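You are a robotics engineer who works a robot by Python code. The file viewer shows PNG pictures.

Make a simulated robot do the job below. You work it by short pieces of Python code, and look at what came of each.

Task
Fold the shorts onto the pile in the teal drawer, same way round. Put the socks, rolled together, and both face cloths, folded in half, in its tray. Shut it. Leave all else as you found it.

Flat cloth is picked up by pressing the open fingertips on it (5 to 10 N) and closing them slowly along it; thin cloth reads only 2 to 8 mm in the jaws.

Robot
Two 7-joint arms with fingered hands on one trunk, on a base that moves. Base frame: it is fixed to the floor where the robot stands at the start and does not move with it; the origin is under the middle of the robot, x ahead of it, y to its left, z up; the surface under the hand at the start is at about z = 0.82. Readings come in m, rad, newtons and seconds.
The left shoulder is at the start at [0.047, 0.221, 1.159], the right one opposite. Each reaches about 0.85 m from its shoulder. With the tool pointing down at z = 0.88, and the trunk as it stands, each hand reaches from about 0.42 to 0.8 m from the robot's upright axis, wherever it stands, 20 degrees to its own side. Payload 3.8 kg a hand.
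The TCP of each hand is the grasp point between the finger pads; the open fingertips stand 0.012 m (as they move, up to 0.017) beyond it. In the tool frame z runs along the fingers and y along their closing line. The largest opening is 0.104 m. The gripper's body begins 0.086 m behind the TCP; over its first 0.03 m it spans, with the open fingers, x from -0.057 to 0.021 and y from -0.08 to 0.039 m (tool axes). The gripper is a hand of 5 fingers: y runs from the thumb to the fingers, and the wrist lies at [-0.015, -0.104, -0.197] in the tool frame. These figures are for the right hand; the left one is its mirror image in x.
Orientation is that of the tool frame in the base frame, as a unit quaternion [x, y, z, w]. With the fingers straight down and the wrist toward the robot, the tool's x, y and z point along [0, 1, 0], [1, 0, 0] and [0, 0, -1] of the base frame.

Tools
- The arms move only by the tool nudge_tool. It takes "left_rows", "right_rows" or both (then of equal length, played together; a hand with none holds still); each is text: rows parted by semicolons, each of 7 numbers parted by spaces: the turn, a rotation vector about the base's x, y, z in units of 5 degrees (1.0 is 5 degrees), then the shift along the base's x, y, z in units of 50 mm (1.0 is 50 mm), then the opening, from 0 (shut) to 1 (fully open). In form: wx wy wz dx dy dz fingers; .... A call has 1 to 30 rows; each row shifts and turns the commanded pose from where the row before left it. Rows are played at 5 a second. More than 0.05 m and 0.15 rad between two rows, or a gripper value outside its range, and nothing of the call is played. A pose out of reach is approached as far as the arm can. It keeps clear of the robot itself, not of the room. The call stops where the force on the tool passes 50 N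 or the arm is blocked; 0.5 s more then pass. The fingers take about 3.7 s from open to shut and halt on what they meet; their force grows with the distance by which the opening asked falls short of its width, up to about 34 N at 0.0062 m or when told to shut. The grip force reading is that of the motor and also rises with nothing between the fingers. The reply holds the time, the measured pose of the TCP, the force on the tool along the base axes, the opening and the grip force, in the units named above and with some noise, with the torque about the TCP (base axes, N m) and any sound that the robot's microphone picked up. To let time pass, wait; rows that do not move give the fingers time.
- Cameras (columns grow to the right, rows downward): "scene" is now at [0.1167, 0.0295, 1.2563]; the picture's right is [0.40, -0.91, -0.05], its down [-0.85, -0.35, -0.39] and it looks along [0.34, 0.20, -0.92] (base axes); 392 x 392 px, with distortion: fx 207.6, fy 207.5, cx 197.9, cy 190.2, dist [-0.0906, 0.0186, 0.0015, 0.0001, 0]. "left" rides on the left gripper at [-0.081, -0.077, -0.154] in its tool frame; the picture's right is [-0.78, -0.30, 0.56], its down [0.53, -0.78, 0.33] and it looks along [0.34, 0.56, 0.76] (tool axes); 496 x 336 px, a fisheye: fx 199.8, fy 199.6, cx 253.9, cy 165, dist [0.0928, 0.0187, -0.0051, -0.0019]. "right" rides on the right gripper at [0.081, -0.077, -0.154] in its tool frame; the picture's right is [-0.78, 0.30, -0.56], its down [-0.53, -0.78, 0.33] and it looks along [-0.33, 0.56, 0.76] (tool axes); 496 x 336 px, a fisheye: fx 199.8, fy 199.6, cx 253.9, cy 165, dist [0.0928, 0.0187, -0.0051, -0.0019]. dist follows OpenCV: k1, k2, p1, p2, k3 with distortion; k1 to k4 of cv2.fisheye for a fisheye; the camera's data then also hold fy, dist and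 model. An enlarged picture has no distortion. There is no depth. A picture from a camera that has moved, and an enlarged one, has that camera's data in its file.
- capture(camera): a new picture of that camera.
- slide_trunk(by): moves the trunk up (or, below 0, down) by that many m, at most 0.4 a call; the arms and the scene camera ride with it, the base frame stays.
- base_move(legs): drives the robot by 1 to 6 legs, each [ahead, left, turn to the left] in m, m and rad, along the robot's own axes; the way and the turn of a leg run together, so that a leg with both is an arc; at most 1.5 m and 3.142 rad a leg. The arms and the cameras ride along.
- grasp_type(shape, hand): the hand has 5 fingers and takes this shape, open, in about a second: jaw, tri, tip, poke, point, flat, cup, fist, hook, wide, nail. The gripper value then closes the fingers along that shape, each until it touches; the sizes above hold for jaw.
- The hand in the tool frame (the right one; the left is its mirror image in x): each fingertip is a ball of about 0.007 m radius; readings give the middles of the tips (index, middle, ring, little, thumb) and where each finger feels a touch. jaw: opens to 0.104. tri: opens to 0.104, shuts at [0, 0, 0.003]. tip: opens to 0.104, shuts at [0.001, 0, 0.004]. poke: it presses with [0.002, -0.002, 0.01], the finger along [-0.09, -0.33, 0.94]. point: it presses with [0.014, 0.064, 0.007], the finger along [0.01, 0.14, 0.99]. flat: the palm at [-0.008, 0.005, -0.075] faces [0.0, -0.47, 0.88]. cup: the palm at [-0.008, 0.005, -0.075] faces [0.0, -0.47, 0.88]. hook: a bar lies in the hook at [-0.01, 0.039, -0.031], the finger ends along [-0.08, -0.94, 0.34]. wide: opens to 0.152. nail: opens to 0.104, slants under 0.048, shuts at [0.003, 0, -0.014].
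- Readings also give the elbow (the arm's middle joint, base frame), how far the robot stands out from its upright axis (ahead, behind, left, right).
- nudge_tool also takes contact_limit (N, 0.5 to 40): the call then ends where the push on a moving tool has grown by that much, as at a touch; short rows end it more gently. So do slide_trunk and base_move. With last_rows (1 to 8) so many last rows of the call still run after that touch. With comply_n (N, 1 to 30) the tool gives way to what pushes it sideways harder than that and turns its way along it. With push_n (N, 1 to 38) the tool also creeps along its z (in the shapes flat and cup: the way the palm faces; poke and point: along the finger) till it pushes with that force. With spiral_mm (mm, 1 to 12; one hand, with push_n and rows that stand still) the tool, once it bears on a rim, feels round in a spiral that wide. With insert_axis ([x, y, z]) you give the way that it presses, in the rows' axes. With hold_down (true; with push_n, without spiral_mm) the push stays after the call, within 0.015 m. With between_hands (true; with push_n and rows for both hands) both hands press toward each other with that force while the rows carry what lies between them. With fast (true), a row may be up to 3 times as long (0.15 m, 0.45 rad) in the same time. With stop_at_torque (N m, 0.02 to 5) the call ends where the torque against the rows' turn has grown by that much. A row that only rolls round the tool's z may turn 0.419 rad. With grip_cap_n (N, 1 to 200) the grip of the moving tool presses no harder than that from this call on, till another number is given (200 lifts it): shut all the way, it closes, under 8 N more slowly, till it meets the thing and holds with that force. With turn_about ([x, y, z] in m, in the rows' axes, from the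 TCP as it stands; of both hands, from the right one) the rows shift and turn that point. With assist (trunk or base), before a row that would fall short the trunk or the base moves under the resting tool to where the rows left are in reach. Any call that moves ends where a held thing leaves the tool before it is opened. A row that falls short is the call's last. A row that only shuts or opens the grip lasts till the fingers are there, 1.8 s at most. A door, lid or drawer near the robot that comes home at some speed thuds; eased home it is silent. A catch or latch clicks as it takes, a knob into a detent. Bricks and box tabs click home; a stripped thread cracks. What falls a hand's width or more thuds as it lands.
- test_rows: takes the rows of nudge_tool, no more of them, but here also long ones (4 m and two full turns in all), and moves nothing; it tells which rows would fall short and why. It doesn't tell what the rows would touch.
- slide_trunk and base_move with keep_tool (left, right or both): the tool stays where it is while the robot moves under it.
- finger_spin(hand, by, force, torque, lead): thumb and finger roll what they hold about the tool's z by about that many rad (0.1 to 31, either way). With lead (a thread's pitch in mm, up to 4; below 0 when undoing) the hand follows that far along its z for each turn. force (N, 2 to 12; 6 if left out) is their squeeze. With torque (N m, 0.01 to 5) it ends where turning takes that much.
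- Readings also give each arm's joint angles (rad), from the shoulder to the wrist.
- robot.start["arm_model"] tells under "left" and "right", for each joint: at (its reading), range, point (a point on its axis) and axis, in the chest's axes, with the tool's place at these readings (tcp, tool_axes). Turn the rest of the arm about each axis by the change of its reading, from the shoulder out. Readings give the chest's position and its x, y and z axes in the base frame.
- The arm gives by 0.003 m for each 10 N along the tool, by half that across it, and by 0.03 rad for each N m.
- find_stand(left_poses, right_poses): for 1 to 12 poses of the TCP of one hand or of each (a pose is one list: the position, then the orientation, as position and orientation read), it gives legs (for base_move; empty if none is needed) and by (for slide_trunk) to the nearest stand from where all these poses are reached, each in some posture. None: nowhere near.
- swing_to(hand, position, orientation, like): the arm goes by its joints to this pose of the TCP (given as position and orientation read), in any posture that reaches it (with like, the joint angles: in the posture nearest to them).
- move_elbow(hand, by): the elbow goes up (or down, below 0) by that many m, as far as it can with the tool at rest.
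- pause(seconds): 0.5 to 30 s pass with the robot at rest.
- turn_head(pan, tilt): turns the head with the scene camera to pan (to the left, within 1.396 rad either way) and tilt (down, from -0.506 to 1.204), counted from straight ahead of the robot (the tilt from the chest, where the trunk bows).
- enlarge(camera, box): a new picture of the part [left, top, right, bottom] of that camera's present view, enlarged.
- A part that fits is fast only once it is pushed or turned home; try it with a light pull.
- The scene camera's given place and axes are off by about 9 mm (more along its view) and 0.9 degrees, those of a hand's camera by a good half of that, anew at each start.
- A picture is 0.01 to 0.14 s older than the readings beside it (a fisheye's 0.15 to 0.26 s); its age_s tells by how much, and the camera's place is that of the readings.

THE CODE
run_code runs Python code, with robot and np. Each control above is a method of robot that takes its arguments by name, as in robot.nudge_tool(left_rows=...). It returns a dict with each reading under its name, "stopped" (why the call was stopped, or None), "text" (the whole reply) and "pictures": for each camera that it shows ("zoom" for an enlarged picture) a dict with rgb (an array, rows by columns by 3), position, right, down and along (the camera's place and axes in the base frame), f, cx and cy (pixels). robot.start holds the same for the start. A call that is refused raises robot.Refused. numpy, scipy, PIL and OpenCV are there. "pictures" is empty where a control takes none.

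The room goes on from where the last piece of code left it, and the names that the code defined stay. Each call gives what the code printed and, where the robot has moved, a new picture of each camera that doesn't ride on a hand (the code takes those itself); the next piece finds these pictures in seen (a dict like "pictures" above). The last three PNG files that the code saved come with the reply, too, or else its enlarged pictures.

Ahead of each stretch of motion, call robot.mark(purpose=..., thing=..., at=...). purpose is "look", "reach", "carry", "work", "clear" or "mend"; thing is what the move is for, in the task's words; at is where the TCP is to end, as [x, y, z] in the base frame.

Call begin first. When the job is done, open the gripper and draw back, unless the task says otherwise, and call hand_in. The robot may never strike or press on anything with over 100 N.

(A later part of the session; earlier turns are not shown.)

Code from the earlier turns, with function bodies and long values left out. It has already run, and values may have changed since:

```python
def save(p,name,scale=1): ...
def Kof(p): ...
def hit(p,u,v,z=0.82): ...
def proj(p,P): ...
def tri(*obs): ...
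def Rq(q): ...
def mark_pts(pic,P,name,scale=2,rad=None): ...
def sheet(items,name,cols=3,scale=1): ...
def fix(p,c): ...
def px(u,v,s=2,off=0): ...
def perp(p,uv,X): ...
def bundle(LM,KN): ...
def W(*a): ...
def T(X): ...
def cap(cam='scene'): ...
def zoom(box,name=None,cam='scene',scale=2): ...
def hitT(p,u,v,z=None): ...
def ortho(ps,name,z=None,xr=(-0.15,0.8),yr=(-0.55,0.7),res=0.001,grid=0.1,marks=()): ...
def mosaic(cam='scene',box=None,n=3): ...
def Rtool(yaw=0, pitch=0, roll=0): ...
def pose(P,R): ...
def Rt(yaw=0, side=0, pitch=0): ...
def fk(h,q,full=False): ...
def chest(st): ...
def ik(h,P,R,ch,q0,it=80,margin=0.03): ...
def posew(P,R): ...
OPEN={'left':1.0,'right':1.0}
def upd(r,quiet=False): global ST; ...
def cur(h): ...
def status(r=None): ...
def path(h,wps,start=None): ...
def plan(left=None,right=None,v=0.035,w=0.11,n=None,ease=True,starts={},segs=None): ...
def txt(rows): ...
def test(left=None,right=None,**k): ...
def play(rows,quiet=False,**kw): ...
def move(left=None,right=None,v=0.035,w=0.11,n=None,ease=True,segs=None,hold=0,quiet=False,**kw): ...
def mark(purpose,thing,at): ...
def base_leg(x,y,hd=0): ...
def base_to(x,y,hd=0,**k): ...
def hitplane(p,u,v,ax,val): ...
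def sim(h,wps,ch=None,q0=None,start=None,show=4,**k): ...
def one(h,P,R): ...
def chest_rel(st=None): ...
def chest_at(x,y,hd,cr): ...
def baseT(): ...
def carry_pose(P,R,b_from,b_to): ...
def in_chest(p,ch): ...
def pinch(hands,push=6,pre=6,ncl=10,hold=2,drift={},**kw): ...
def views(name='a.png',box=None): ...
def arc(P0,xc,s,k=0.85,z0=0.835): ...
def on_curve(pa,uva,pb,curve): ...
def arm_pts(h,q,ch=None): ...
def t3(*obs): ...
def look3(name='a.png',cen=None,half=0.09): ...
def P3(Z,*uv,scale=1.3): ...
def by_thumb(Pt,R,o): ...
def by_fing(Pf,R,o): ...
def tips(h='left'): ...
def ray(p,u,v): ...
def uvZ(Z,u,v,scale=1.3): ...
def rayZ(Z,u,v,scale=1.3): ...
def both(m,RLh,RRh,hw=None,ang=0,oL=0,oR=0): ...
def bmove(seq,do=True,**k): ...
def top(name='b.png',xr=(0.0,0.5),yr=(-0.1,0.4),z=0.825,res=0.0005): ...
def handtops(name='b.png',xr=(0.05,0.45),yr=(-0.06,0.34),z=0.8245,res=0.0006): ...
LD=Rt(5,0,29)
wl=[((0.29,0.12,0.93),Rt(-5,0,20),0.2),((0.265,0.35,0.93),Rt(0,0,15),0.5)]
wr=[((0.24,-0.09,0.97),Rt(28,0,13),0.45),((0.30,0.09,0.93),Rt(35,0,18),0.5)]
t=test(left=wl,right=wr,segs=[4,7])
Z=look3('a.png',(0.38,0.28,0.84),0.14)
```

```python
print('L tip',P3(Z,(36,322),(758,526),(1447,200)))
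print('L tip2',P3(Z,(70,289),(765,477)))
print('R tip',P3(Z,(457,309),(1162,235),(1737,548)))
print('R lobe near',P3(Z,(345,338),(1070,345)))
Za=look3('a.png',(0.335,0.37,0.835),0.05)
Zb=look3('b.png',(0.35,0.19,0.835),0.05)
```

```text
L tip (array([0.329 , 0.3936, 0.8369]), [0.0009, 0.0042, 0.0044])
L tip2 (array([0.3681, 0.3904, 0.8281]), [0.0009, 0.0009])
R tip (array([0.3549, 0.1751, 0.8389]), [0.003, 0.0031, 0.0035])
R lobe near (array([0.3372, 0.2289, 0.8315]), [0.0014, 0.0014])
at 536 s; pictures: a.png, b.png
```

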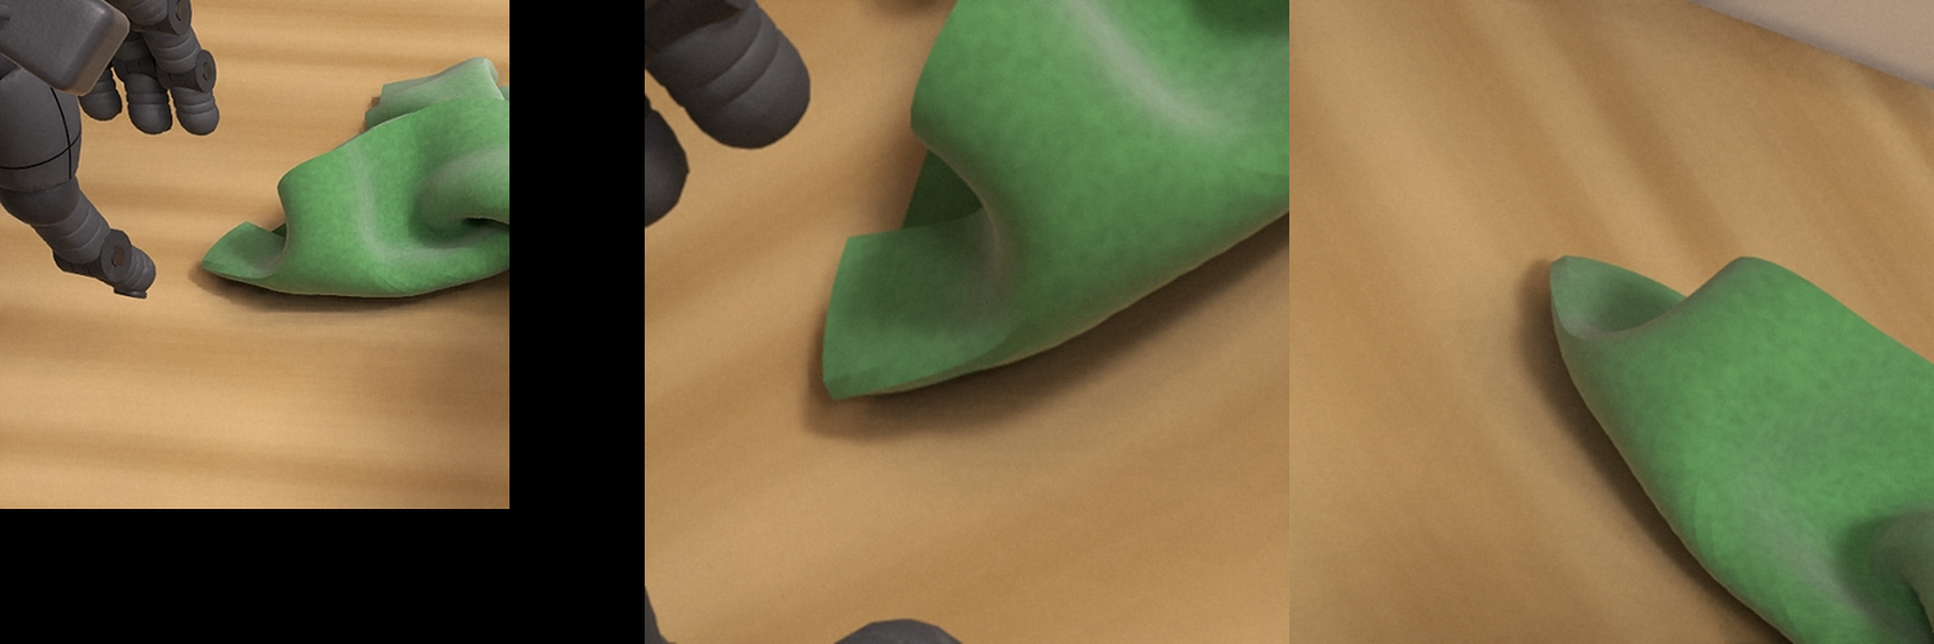

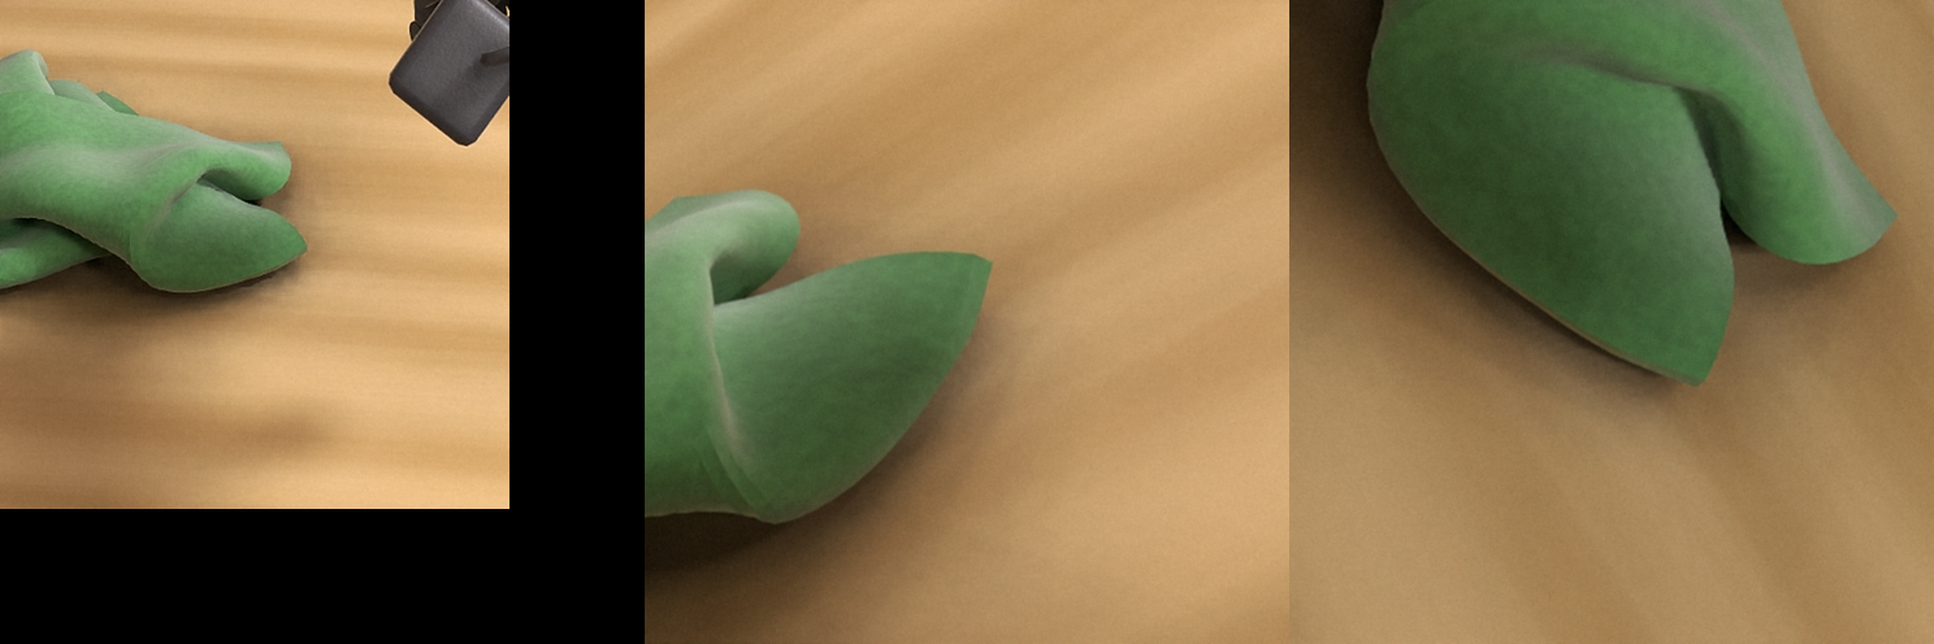

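```python
RLg=Rt(-10,0,6); RRg=Rt(28,0,8)
wl=[((0.325,0.372,0.895),RLg,0.42),((0.342,0.377,0.852),RLg,0.4)]
wr=[((0.345,0.175,0.895),RRg,0.42),((0.359,0.197,0.852),RRg,0.4)]
t=test(left=wl+[((0.342,0.377,0.83),RLg,0.4)],right=wr+[((0.359,0.197,0.83),RRg,0.4)])
if 'every row' in t['text']:
    mark('reach','the green face cloth',(0.342,0.377,0.833))
    move(left=wl,right=wr)
    pinch(['left','right'],push=5,pre=6,ncl=9,hold=2)
Z=look3('a.png',(0.37,0.28,0.84),0.14)
```

```text
7 rows: every row is in reach
left fingertips at the last pose, as now bent (base frame): [[0.658, 0.577, 0.83], [0.66, 0.594, 0.83], [0.662, 0.611, 0.834], [0.663, 0.625, 0.846], [0.593, 0.587, 0.824]]
right fingertips at the last pose, as now bent (base frame): [[0.687, 0.432, 0.831], [0.697, 0.419, 0.831], [0.706, 0.405, 0.835], [0.715, 0.393, 0.848], [0.637, 0.391, 0.823]]
t=537.3 stopped: None | base T [-0.2937  0.0271] hd -0.3
   left [0.3415 0.3761 0.8521] F [-0.3 -0.1 -0.1] w 0.0406 g 0.1 q [ 0.68  0.62 -0.21  1.39  0.75 -1.11 -0.12] elb [-0.1   0.41  0.97]
   right [0.3585 0.1976 0.853 ] F [1.2 0.3 0.2] w 0.0392 g 0.1 q [ 1.41 -0.21 -1.45  0.65  0.87 -0.74  0.56] elb [ 0.02 -0.11  1.08]
   > left joints allow a turn about the tool's z of: [1.047, -2.269]
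   > right joints allow a turn about the tool's z of: [0.524, -0.175]
   > stops so far: 3
t=540.9 stopped: stopped in row 9 (right hand): the held thing left the tool; the commanded pose is now the measured one | base T [-0.2937  0.0271] hd -0.3
   left [0.345  0.376  0.8345] F [-0.9  0.   1.9] w 0.0174 g 1.5 q [ 0.67  0.61 -0.21  1.35  0.75 -1.06 -0.14] elb [-0.1   0.41  0.96]
   right [0.362  0.2    0.8323] F [1.7 0.4 3.8] w 0.0288 g 0.1 q [ 1.38 -0.28 -1.44  0.51  0.89 -0.67  0.48] elb [ 0.01 -0.08  1.08]
   > right_touch: [-, -, -, -, [0.0042, -0.0237, 0.012]]
   > left joints allow a turn about the tool's z of: [1.047, -2.094]
   > right joints allow a turn about the tool's z of: [0.349, -0.175]
   > stops so far: 3
   > stopped in row 9 (right hand): the held thing left the tool; the commanded pose is now the measured one
at 541 s; pictures: scene, a.png
```

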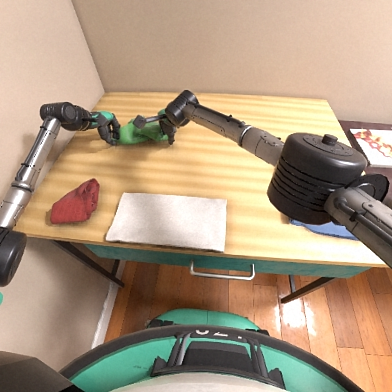

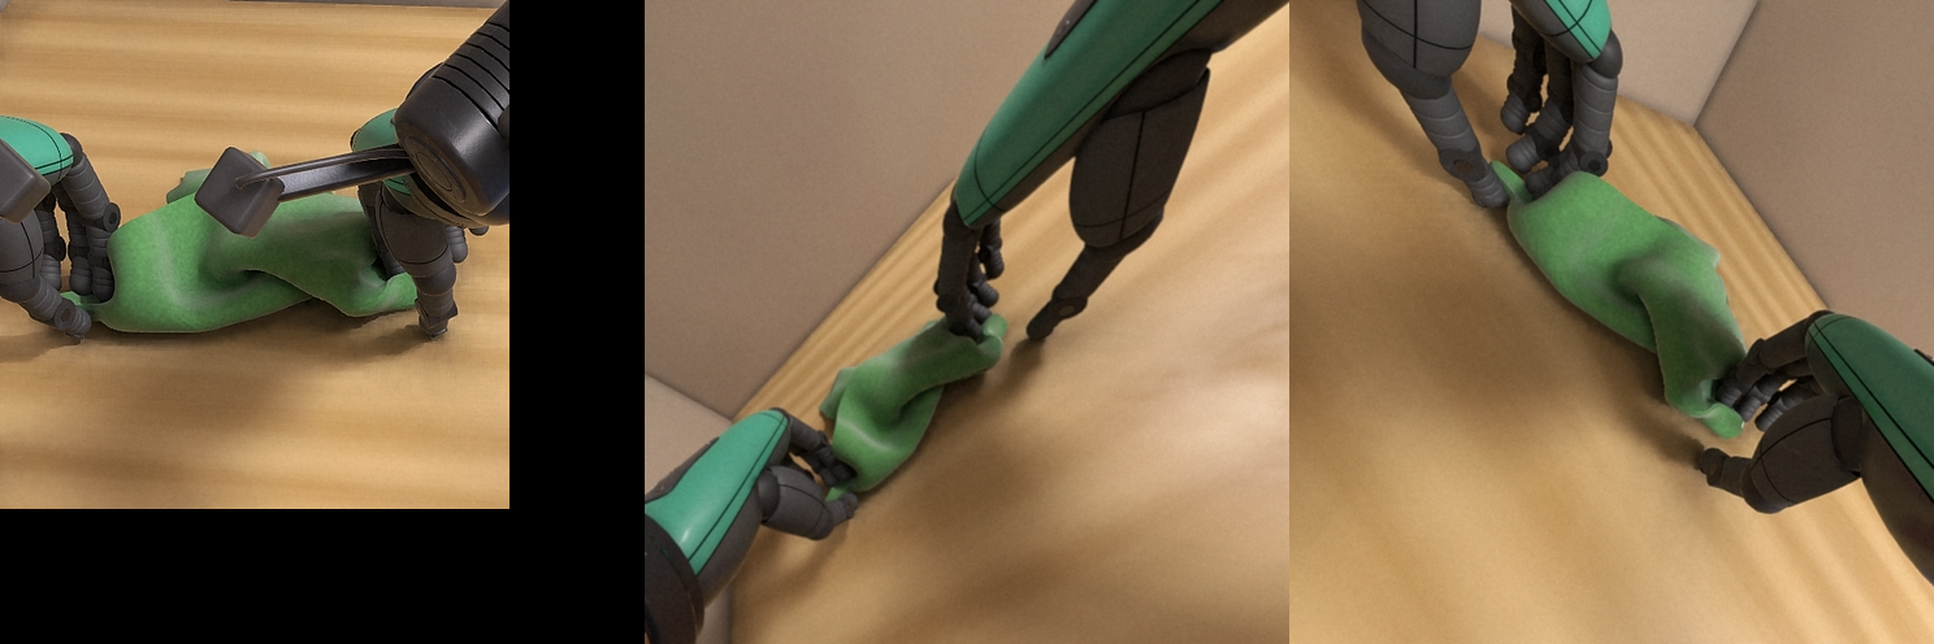

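```python
print(status())
print(OPEN)
Z=look3('a.png',np.array([0.36,0.29,0.83]),0.2)
```

```text
t=540.9 stopped: stopped in row 9 (right hand): the held thing left the tool; the commanded pose is now the measured one | base T [-0.2937  0.0271] hd -0.3
   left [0.345  0.376  0.8345] F [-0.9  0.   1.9] w 0.0174 g 1.5 q [ 0.67  0.61 -0.21  1.35  0.75 -1.06 -0.14] elb [-0.1   0.41  0.96]
   right [0.362  0.2    0.8323] F [1.7 0.4 3.8] w 0.0288 g 0.1 q [ 1.38 -0.28 -1.44  0.51  0.89 -0.67  0.48] elb [ 0.01 -0.08  1.08]
   > right_touch: [-, -, -, -, [0.0042, -0.0237, 0.012]]
   > left joints allow a turn about the tool's z of: [1.047, -2.094]
   > right joints allow a turn about the tool's z of: [0.349, -0.175]
   > stops so far: 3
   > stopped in row 9 (right hand): the held thing left the tool; the commanded pose is now the measured one
None
{'left': 0.0, 'right': 0.0}
at 541 s; pictures: a.png
```

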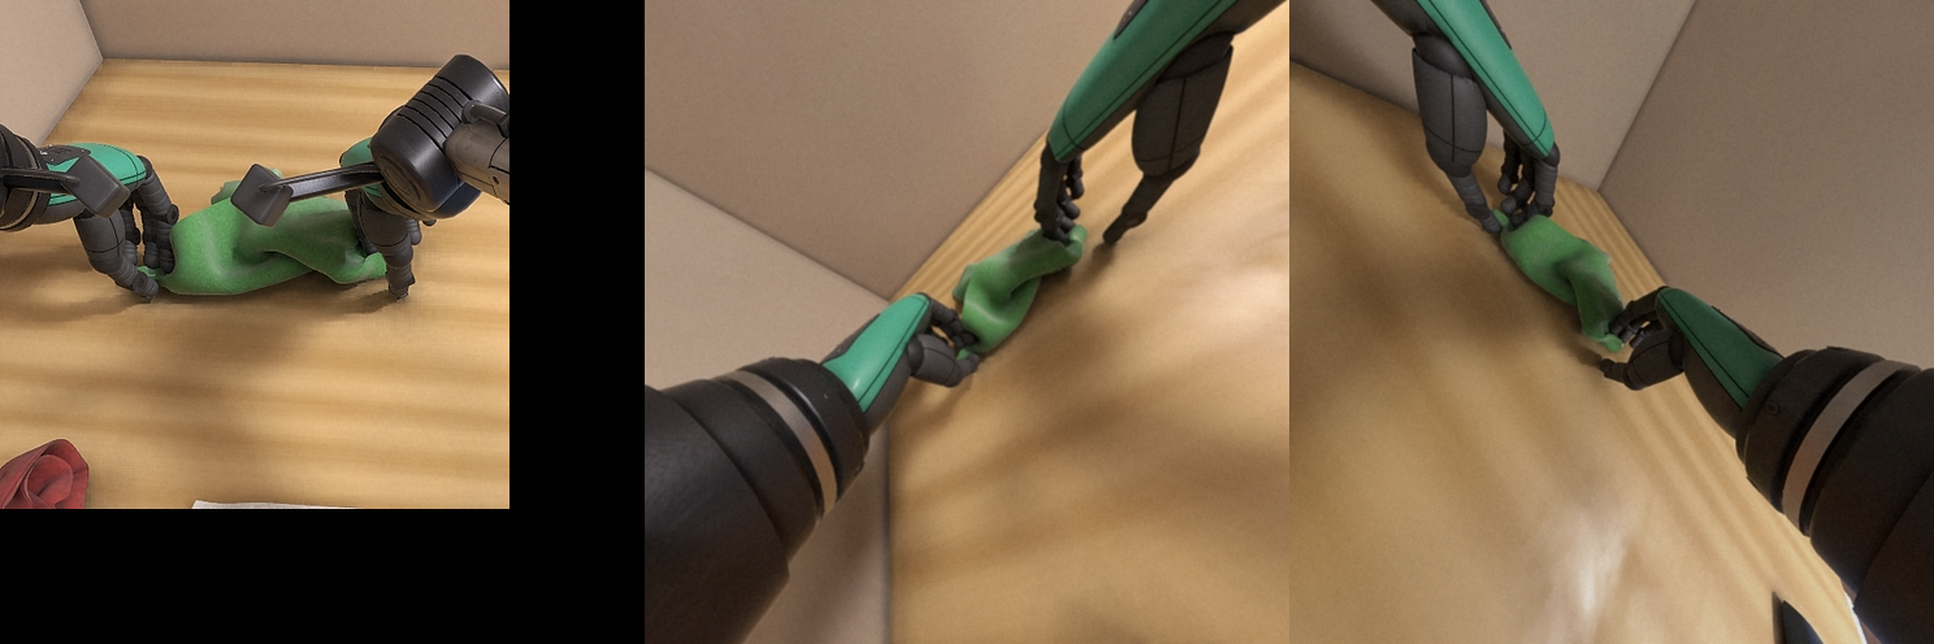

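```python
Z=look3('a.png',cur('left')[0],0.07)
Z2=look3('b.png',cur('right')[0],0.07)
tips('left');tips('right')
```

```text
index [0.3561 0.3679 0.833 ] middle [0.3627 0.3834 0.8324] thumb [0.3322 0.3779 0.8317]
index [0.381  0.2165 0.832 ] middle [0.3856 0.2005 0.8311] thumb [0.3439 0.1903 0.8266]
at 541 s; pictures: a.png, b.png
```

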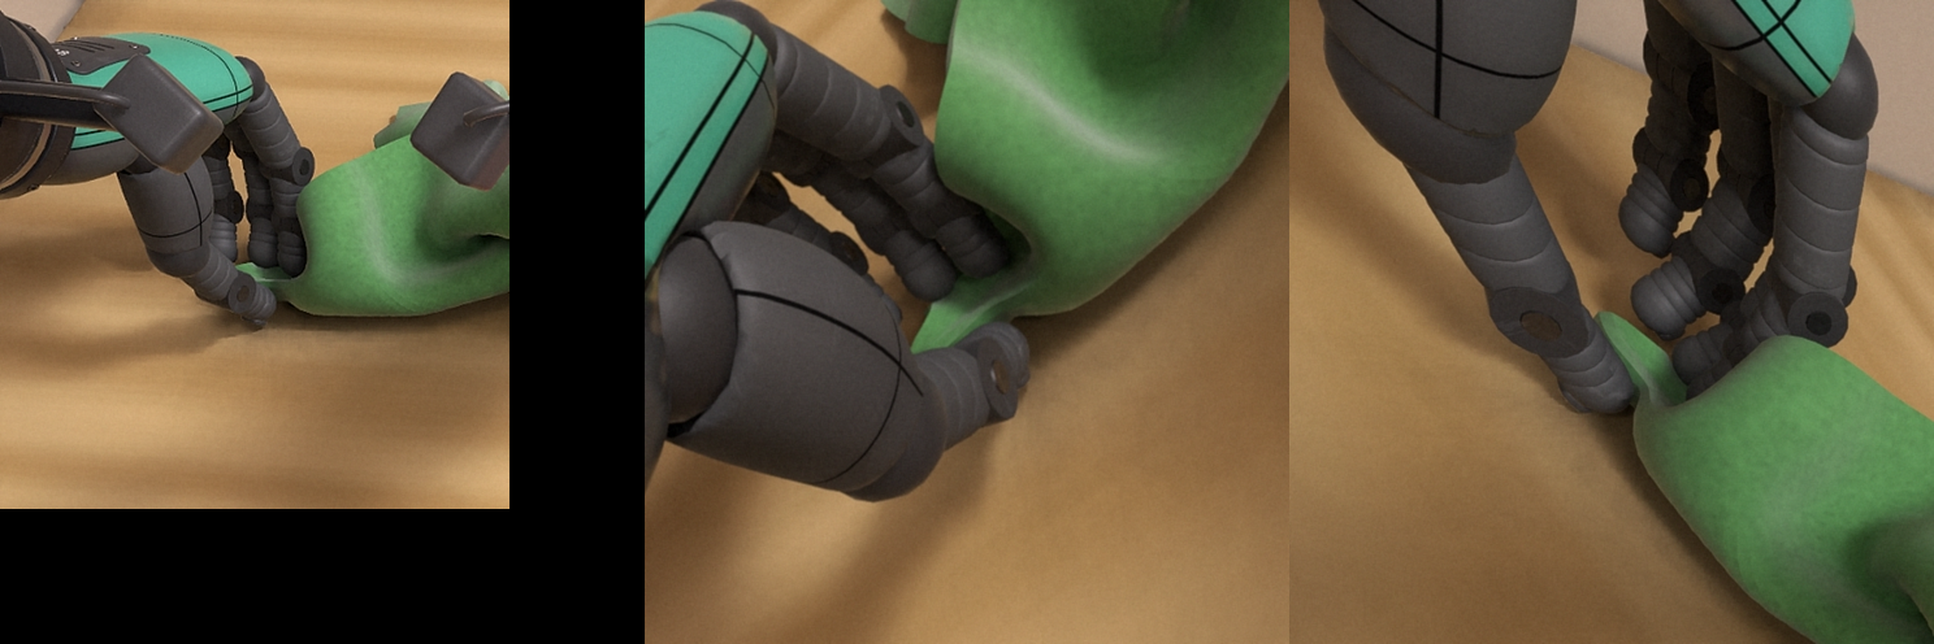

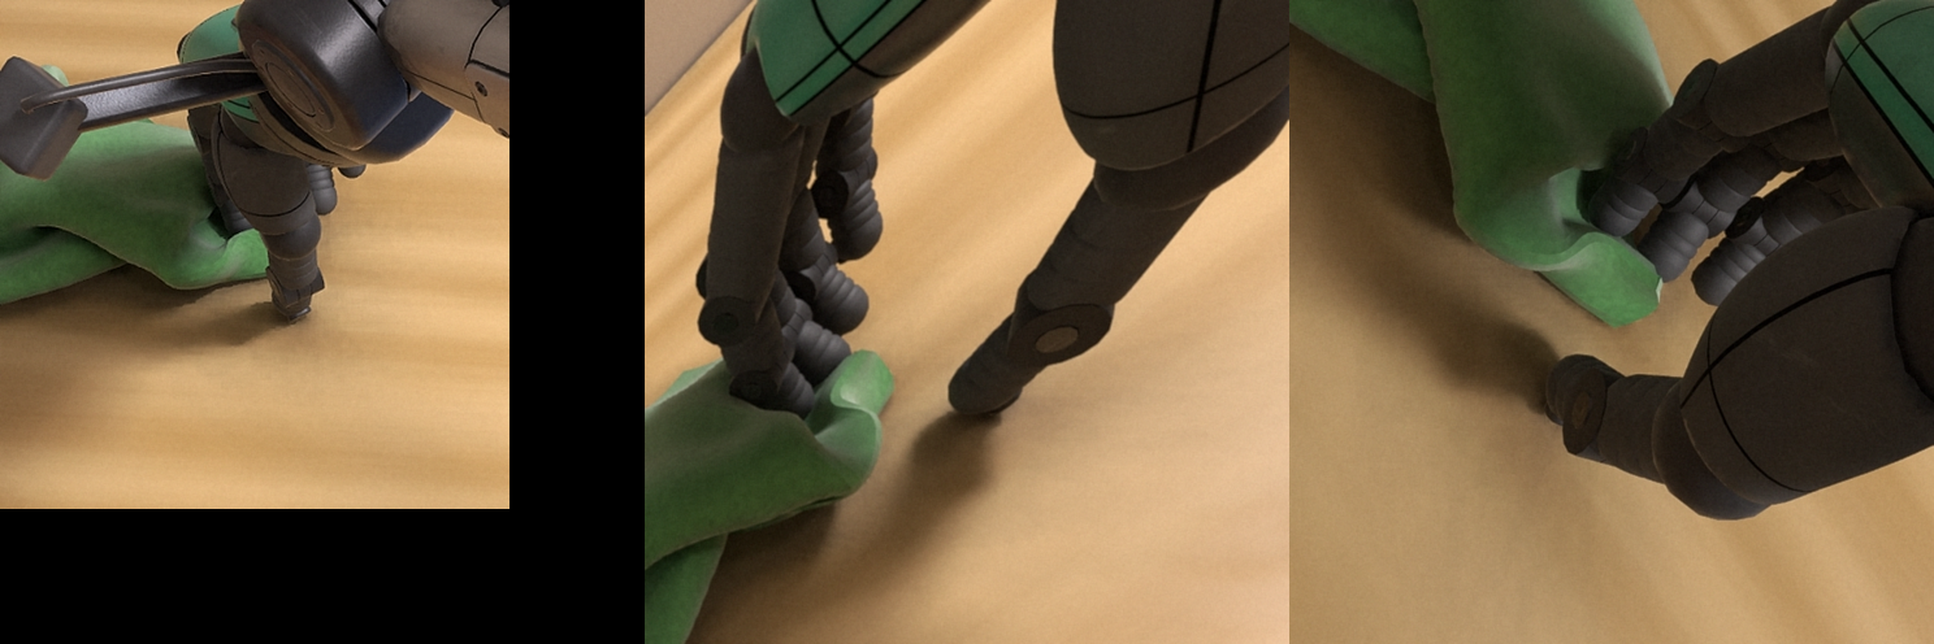

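```python
OPEN['left']=0.16; OPEN['right']=0.27
mark('reach','green face cloth',cur('right')[0])
r=pinch(['left','right'],push=4,pre=0,ncl=6,hold=2)
Z=look3('a.png',np.array([0.35,0.29,0.83]),0.15)
```

```text
t=544.1 stopped: None | base T [-0.2936  0.0271] hd -0.3
   left [0.3443 0.3755 0.8356] F [-0.8  0.4  5. ] w 0.0056 g 34.1 q [ 0.66  0.61 -0.21  1.35  0.75 -1.05 -0.14] elb [-0.1   0.41  0.96]
   right [0.3625 0.1985 0.8317] F [ 1.8 -1.1  5.9] w 0.0045 g 34.4 q [ 1.38 -0.28 -1.44  0.5   0.89 -0.67  0.48] elb [ 0.01 -0.09  1.08]
   > left joints allow a turn about the tool's z of: [1.047, -2.094]
   > right joints allow a turn about the tool's z of: [0.349, -0.175]
   > stops so far: 3
at 544 s; pictures: scene, a.png
```

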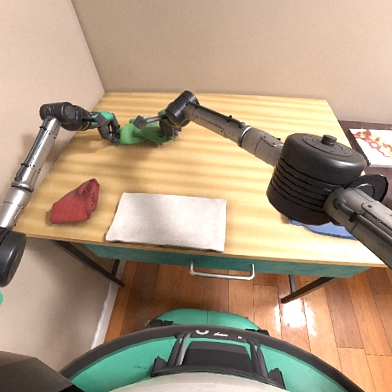

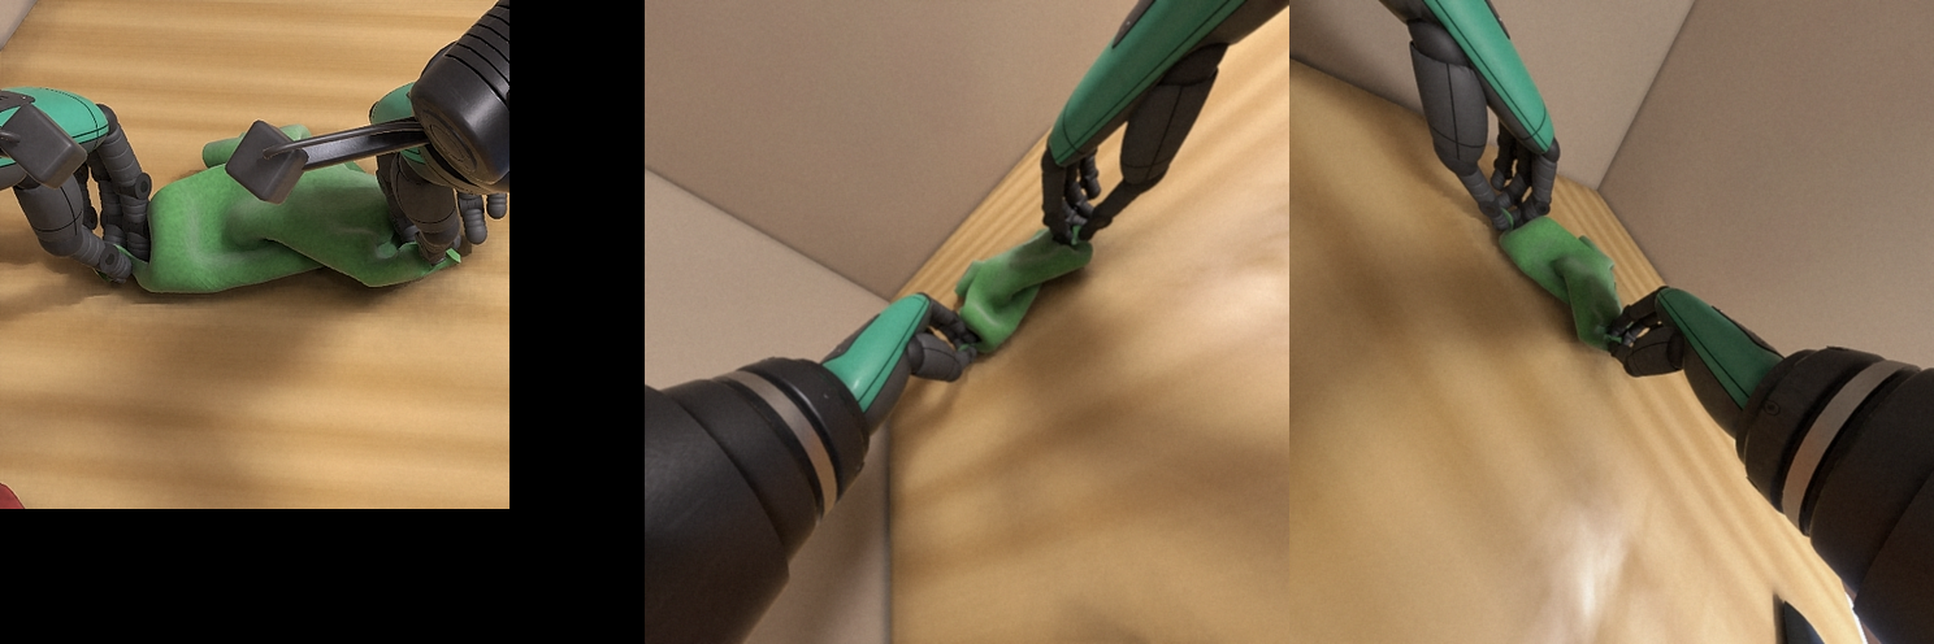

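```python
RL=Rt(-10,0,15); RR=Rt(20,0,15)
seq=[both((0.350,0.283,0.875),Rt(-10,0,8),Rt(27,0,10),hw=0.092,ang=5),
     both((0.31,0.22,0.99),RL,RR,hw=0.105,ang=2),
     both((0.29,0.18,1.07),Rt(-12,0,25),Rt(16,0,25),hw=0.108,ang=0)]
q,e=sim('left',[s[0] for s in seq],show=3)
q,e=sim('right',[s[1] for s in seq],show=3)
bmove(seq,do=False,v=0.025)
```

```text
0 [0.3443 0.3755 0.8356] e 0.000 [ 0.67  0.61 -0.21  1.35  0.75 -1.05 -0.14] elb [-0.1   0.41  0.97]
3 [0.3328 0.3644 0.9157] e 0.000 [ 0.66  0.67 -0.16  1.56  0.76 -1.17 -0.04] elb [-0.11  0.42  0.97]
6 [0.3031 0.3187 1.0038] e 0.000 [ 0.66  0.69 -0.11  1.86  0.73 -1.3   0.13] elb [-0.11  0.43  0.98]
9 [0.29  0.288 1.07 ] e 0.000 [ 0.69  0.68 -0.08  2.    0.72 -1.31  0.19] elb [-0.11  0.43  0.98]
0 [0.3625 0.1985 0.8317] e 0.000 [ 1.38 -0.29 -1.44  0.49  0.89 -0.66  0.48] elb [ 0.01 -0.08  1.08]
3 [0.3498 0.1776 0.9064] e 0.000 [ 1.47 -0.02 -1.46  1.    0.75 -0.87  0.79] elb [ 0.03 -0.16  1.1 ]
6 [0.3166 0.1203 0.9817] e 0.000 [ 1.54  0.25 -1.41  1.47  0.69 -1.09  0.98] elb [ 0.03 -0.24  1.12]
9 [0.293  0.0777 1.0586] e 0.000 [ 1.6   0.44 -1.36  1.78  0.59 -1.22  1.12] elb [ 0.02 -0.29  1.14]
10 [0.29  0.072 1.07 ] e 0.000 [ 1.61  0.46 -1.35  1.81  0.58 -1.23  1.14] elb [ 0.02 -0.3   1.14]
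13 rows: every row is in reach
left fingertips at the last pose, as now bent (base frame): [[0.597, 0.485, 1.069], [0.598, 0.502, 1.069], [0.592, 0.519, 1.07], [0.591, 0.535, 1.082], [0.582, 0.491, 1.065]]
right fingertips at the last pose, as now bent (base frame): [[0.618, 0.29, 1.069], [0.621, 0.271, 1.069], [0.625, 0.254, 1.07], [0.627, 0.24, 1.082], [0.609, 0.279, 1.069]]
at 544 s; pictures: scene
```

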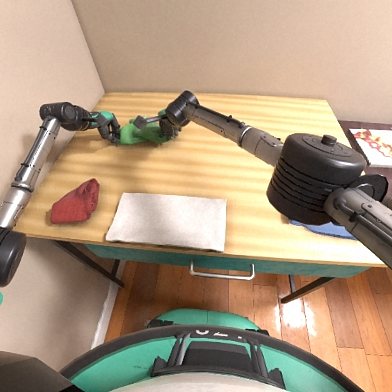

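```python
mark('work','green face cloth',(0.29,0.288,1.07))
r=bmove(seq,v=0.025)
Z=look3('a.png',np.array([0.29,0.18,0.98]),0.2)
```

```text
13 rows: every row is in reach
left fingertips at the last pose, as now bent (base frame): [[0.597, 0.485, 1.069], [0.598, 0.502, 1.069], [0.592, 0.519, 1.07], [0.591, 0.535, 1.082], [0.582, 0.491, 1.065]]
right fingertips at the last pose, as now bent (base frame): [[0.618, 0.29, 1.069], [0.621, 0.271, 1.069], [0.625, 0.254, 1.07], [0.627, 0.24, 1.082], [0.609, 0.279, 1.069]]
t=547.2 stopped: None | base T [-0.2937  0.0271] hd -0.3
   left [0.2909 0.2881 1.0678] F [ 0.1  0.2 -0.6] w 0.0014 g 34.3 q [ 0.69  0.68 -0.08  2.    0.73 -1.32  0.19] elb [-0.1   0.43  0.98]
   right [0.2897 0.073  1.068 ] F [ 1.3  0.2 -0.1] w 0.0034 g 34.0 q [ 1.63  0.46 -1.37  1.82  0.59 -1.23  1.15] elb [ 0.02 -0.3   1.15]
   > left joints allow a turn about the tool's z of: [3.316, -2.094]
   > right joints allow a turn about the tool's z of: [2.443, -2.618]
   > stops so far: 3
at 547 s; pictures: scene, a.png
```

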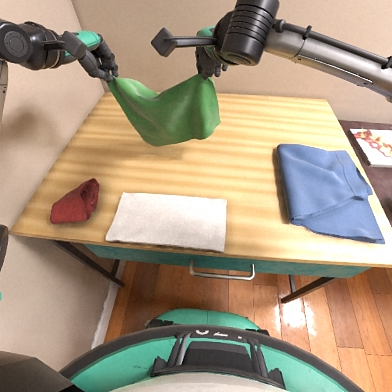

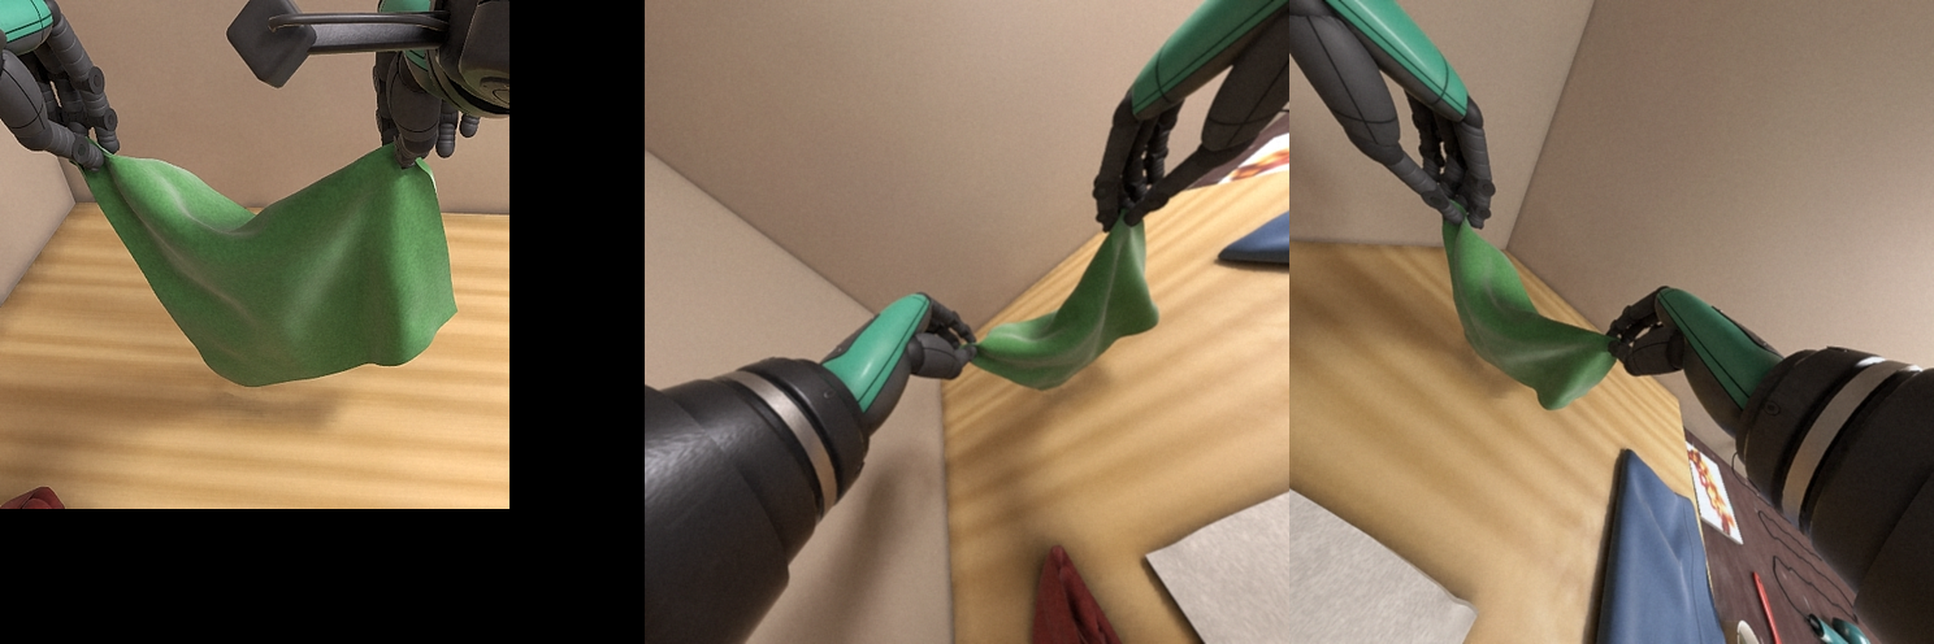

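```python
a=zoom([85,30,245,170],cam='scene')
pl=cap('left'); pr=cap('right')
def zc(cam,c,half):
    p=cap(cam); uv=proj(p,W(np.array(c,float))); d=np.linalg.norm(W(np.array(c,float))-p['position']); s=max(half/d*p['f'],25)
    h,w=p['rgb'].shape[:2]; s=min(s,h/2-1); u=np.clip(uv[0],s,w-s); v=np.clip(uv[1],s,h-s)
    return zoom([u-s,v-s,u+s,v+s],cam=cam)
Z=[zc('scene',(0.29,0.17,1.0),0.15),zc('left',(0.29,0.15,0.99),0.13),zc('right',(0.29,0.17,0.99),0.13)]
sheet(Z,'a.png',3,1.3)
save(Z[0],'b.png',3)
```

```text
at 549 s; pictures: a.png, b.png
```

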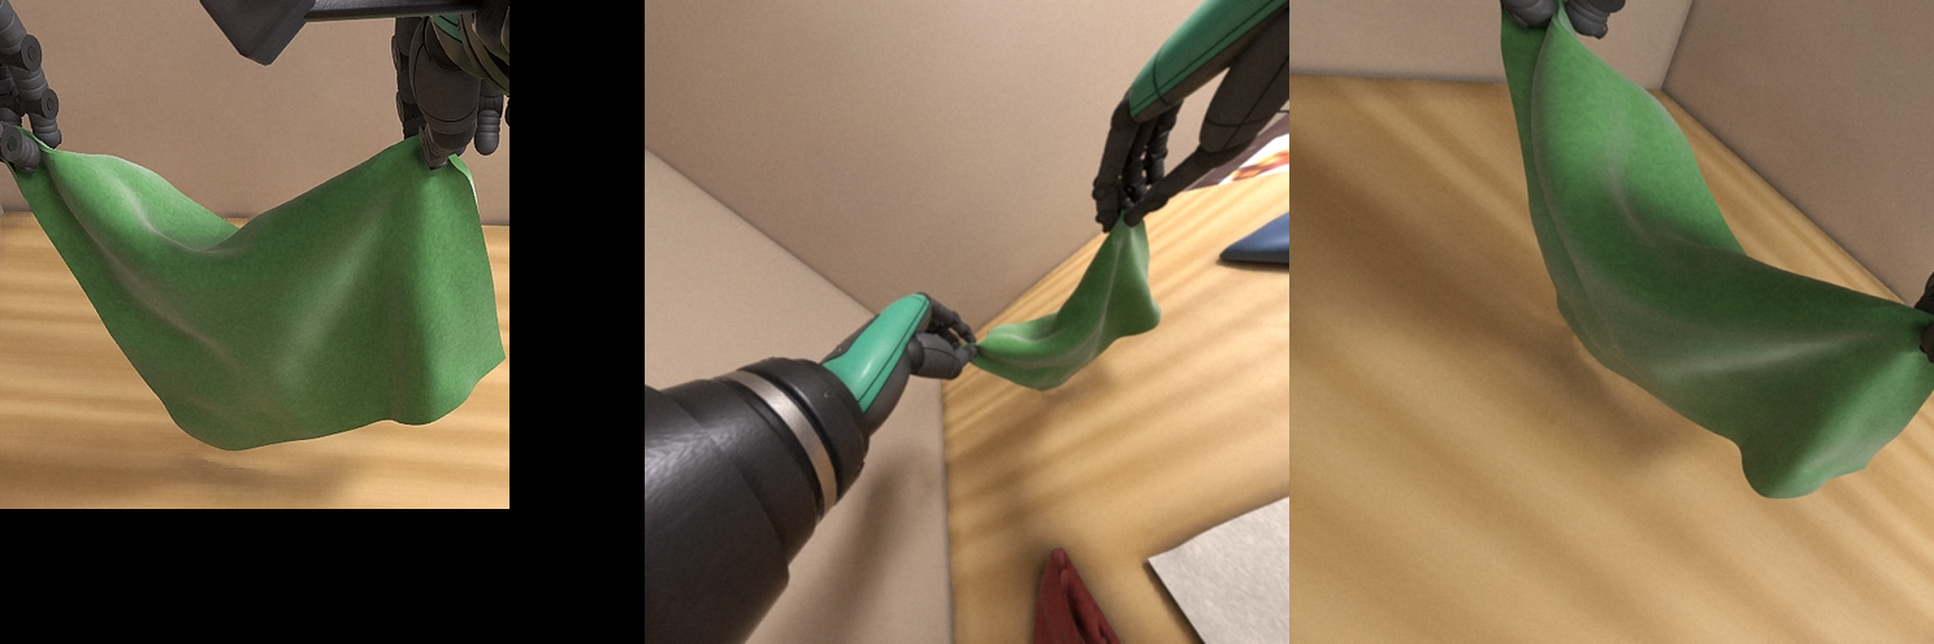

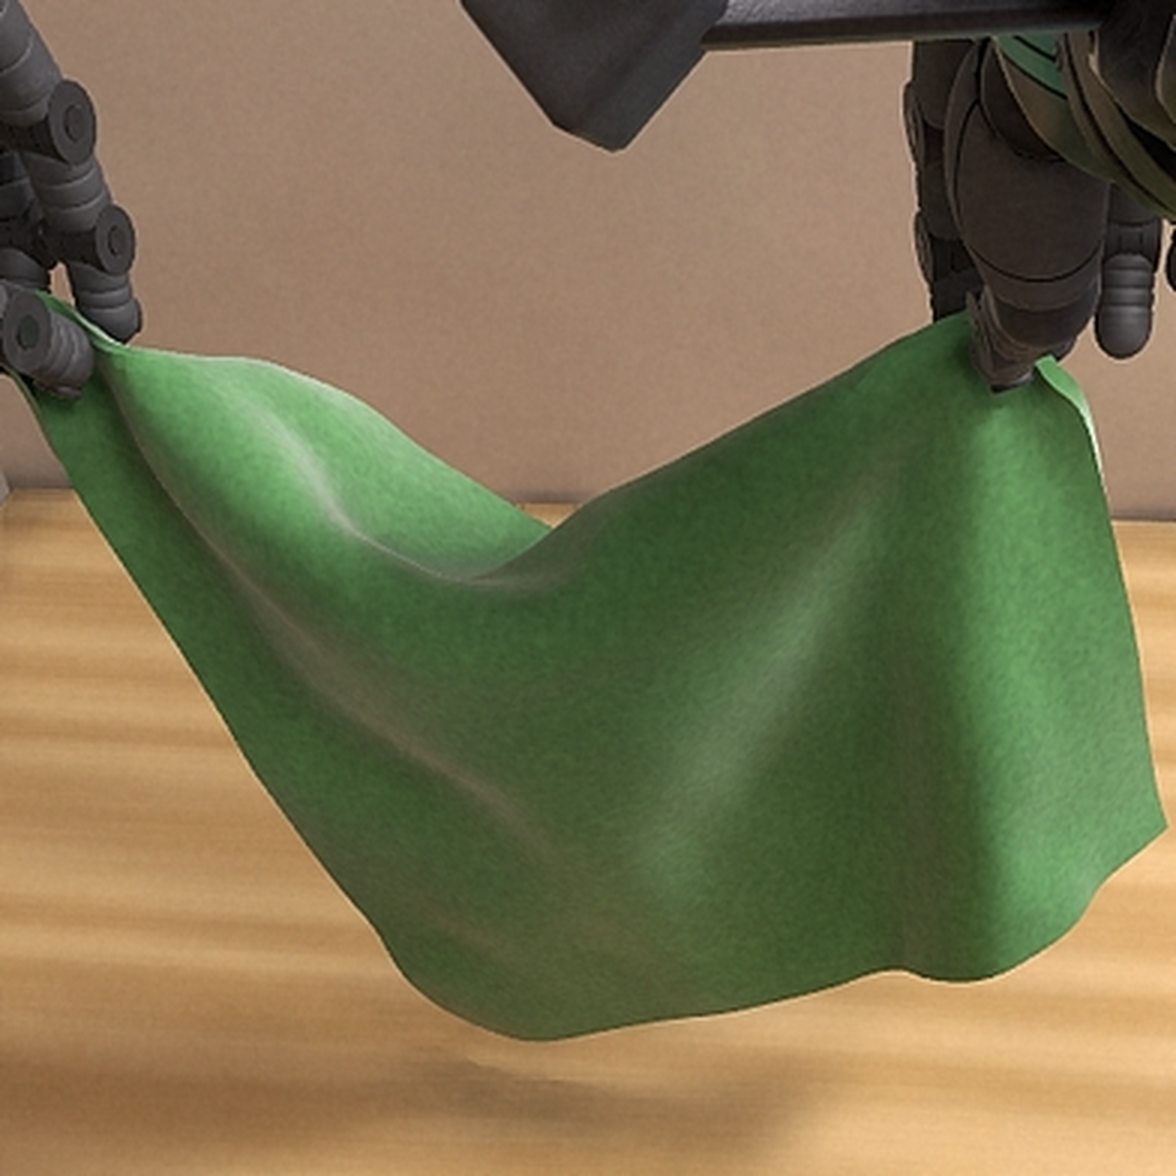

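```python
mark('work','green face cloth',(0.29,0.30,1.07))
r=bmove([both((0.29,0.178,1.07),Rt(-12,0,25),Rt(16,0,25),hw=0.124,ang=0)],v=0.008,hold=1)
Z=[zc('scene',(0.29,0.18,1.0),0.17),zc('left',(0.29,0.15,0.99),0.14),zc('right',(0.29,0.17,0.99),0.16)]
sheet(Z,'a.png',3,1.3)
save(Z[0],'b.png',3)
```

```text
4 rows: every row is in reach
left fingertips at the last pose, as now bent (base frame): [[0.596, 0.498, 1.071], [0.593, 0.519, 1.07], [0.587, 0.533, 1.071], [0.585, 0.549, 1.083], [0.58, 0.505, 1.068]]
right fingertips at the last pose, as now bent (base frame): [[0.622, 0.271, 1.071], [0.623, 0.252, 1.07], [0.626, 0.235, 1.072], [0.629, 0.221, 1.083], [0.611, 0.26, 1.071]]
t=550.6 stopped: None | base T [-0.2937  0.0271] hd -0.3
   left [0.2896 0.3026 1.0702] F [-0.3 -0.5 -0.6] w 0.0014 g 34.0 q [ 0.66  0.7  -0.04  2.    0.75 -1.3   0.17] elb [-0.11  0.43  0.98]
   right [0.2901 0.054  1.0693] F [ 1.4  0.6 -0.1] w 0.0034 g 33.9 q [ 1.62  0.52 -1.35  1.85  0.61 -1.22  1.13] elb [ 0.02 -0.31  1.14]
   > left joints allow a turn about the tool's z of: [3.316, -2.094]
   > right joints allow a turn about the tool's z of: [2.269, -3.316]
   > stops so far: 3
at 551 s; pictures: scene, a.png, b.png
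```

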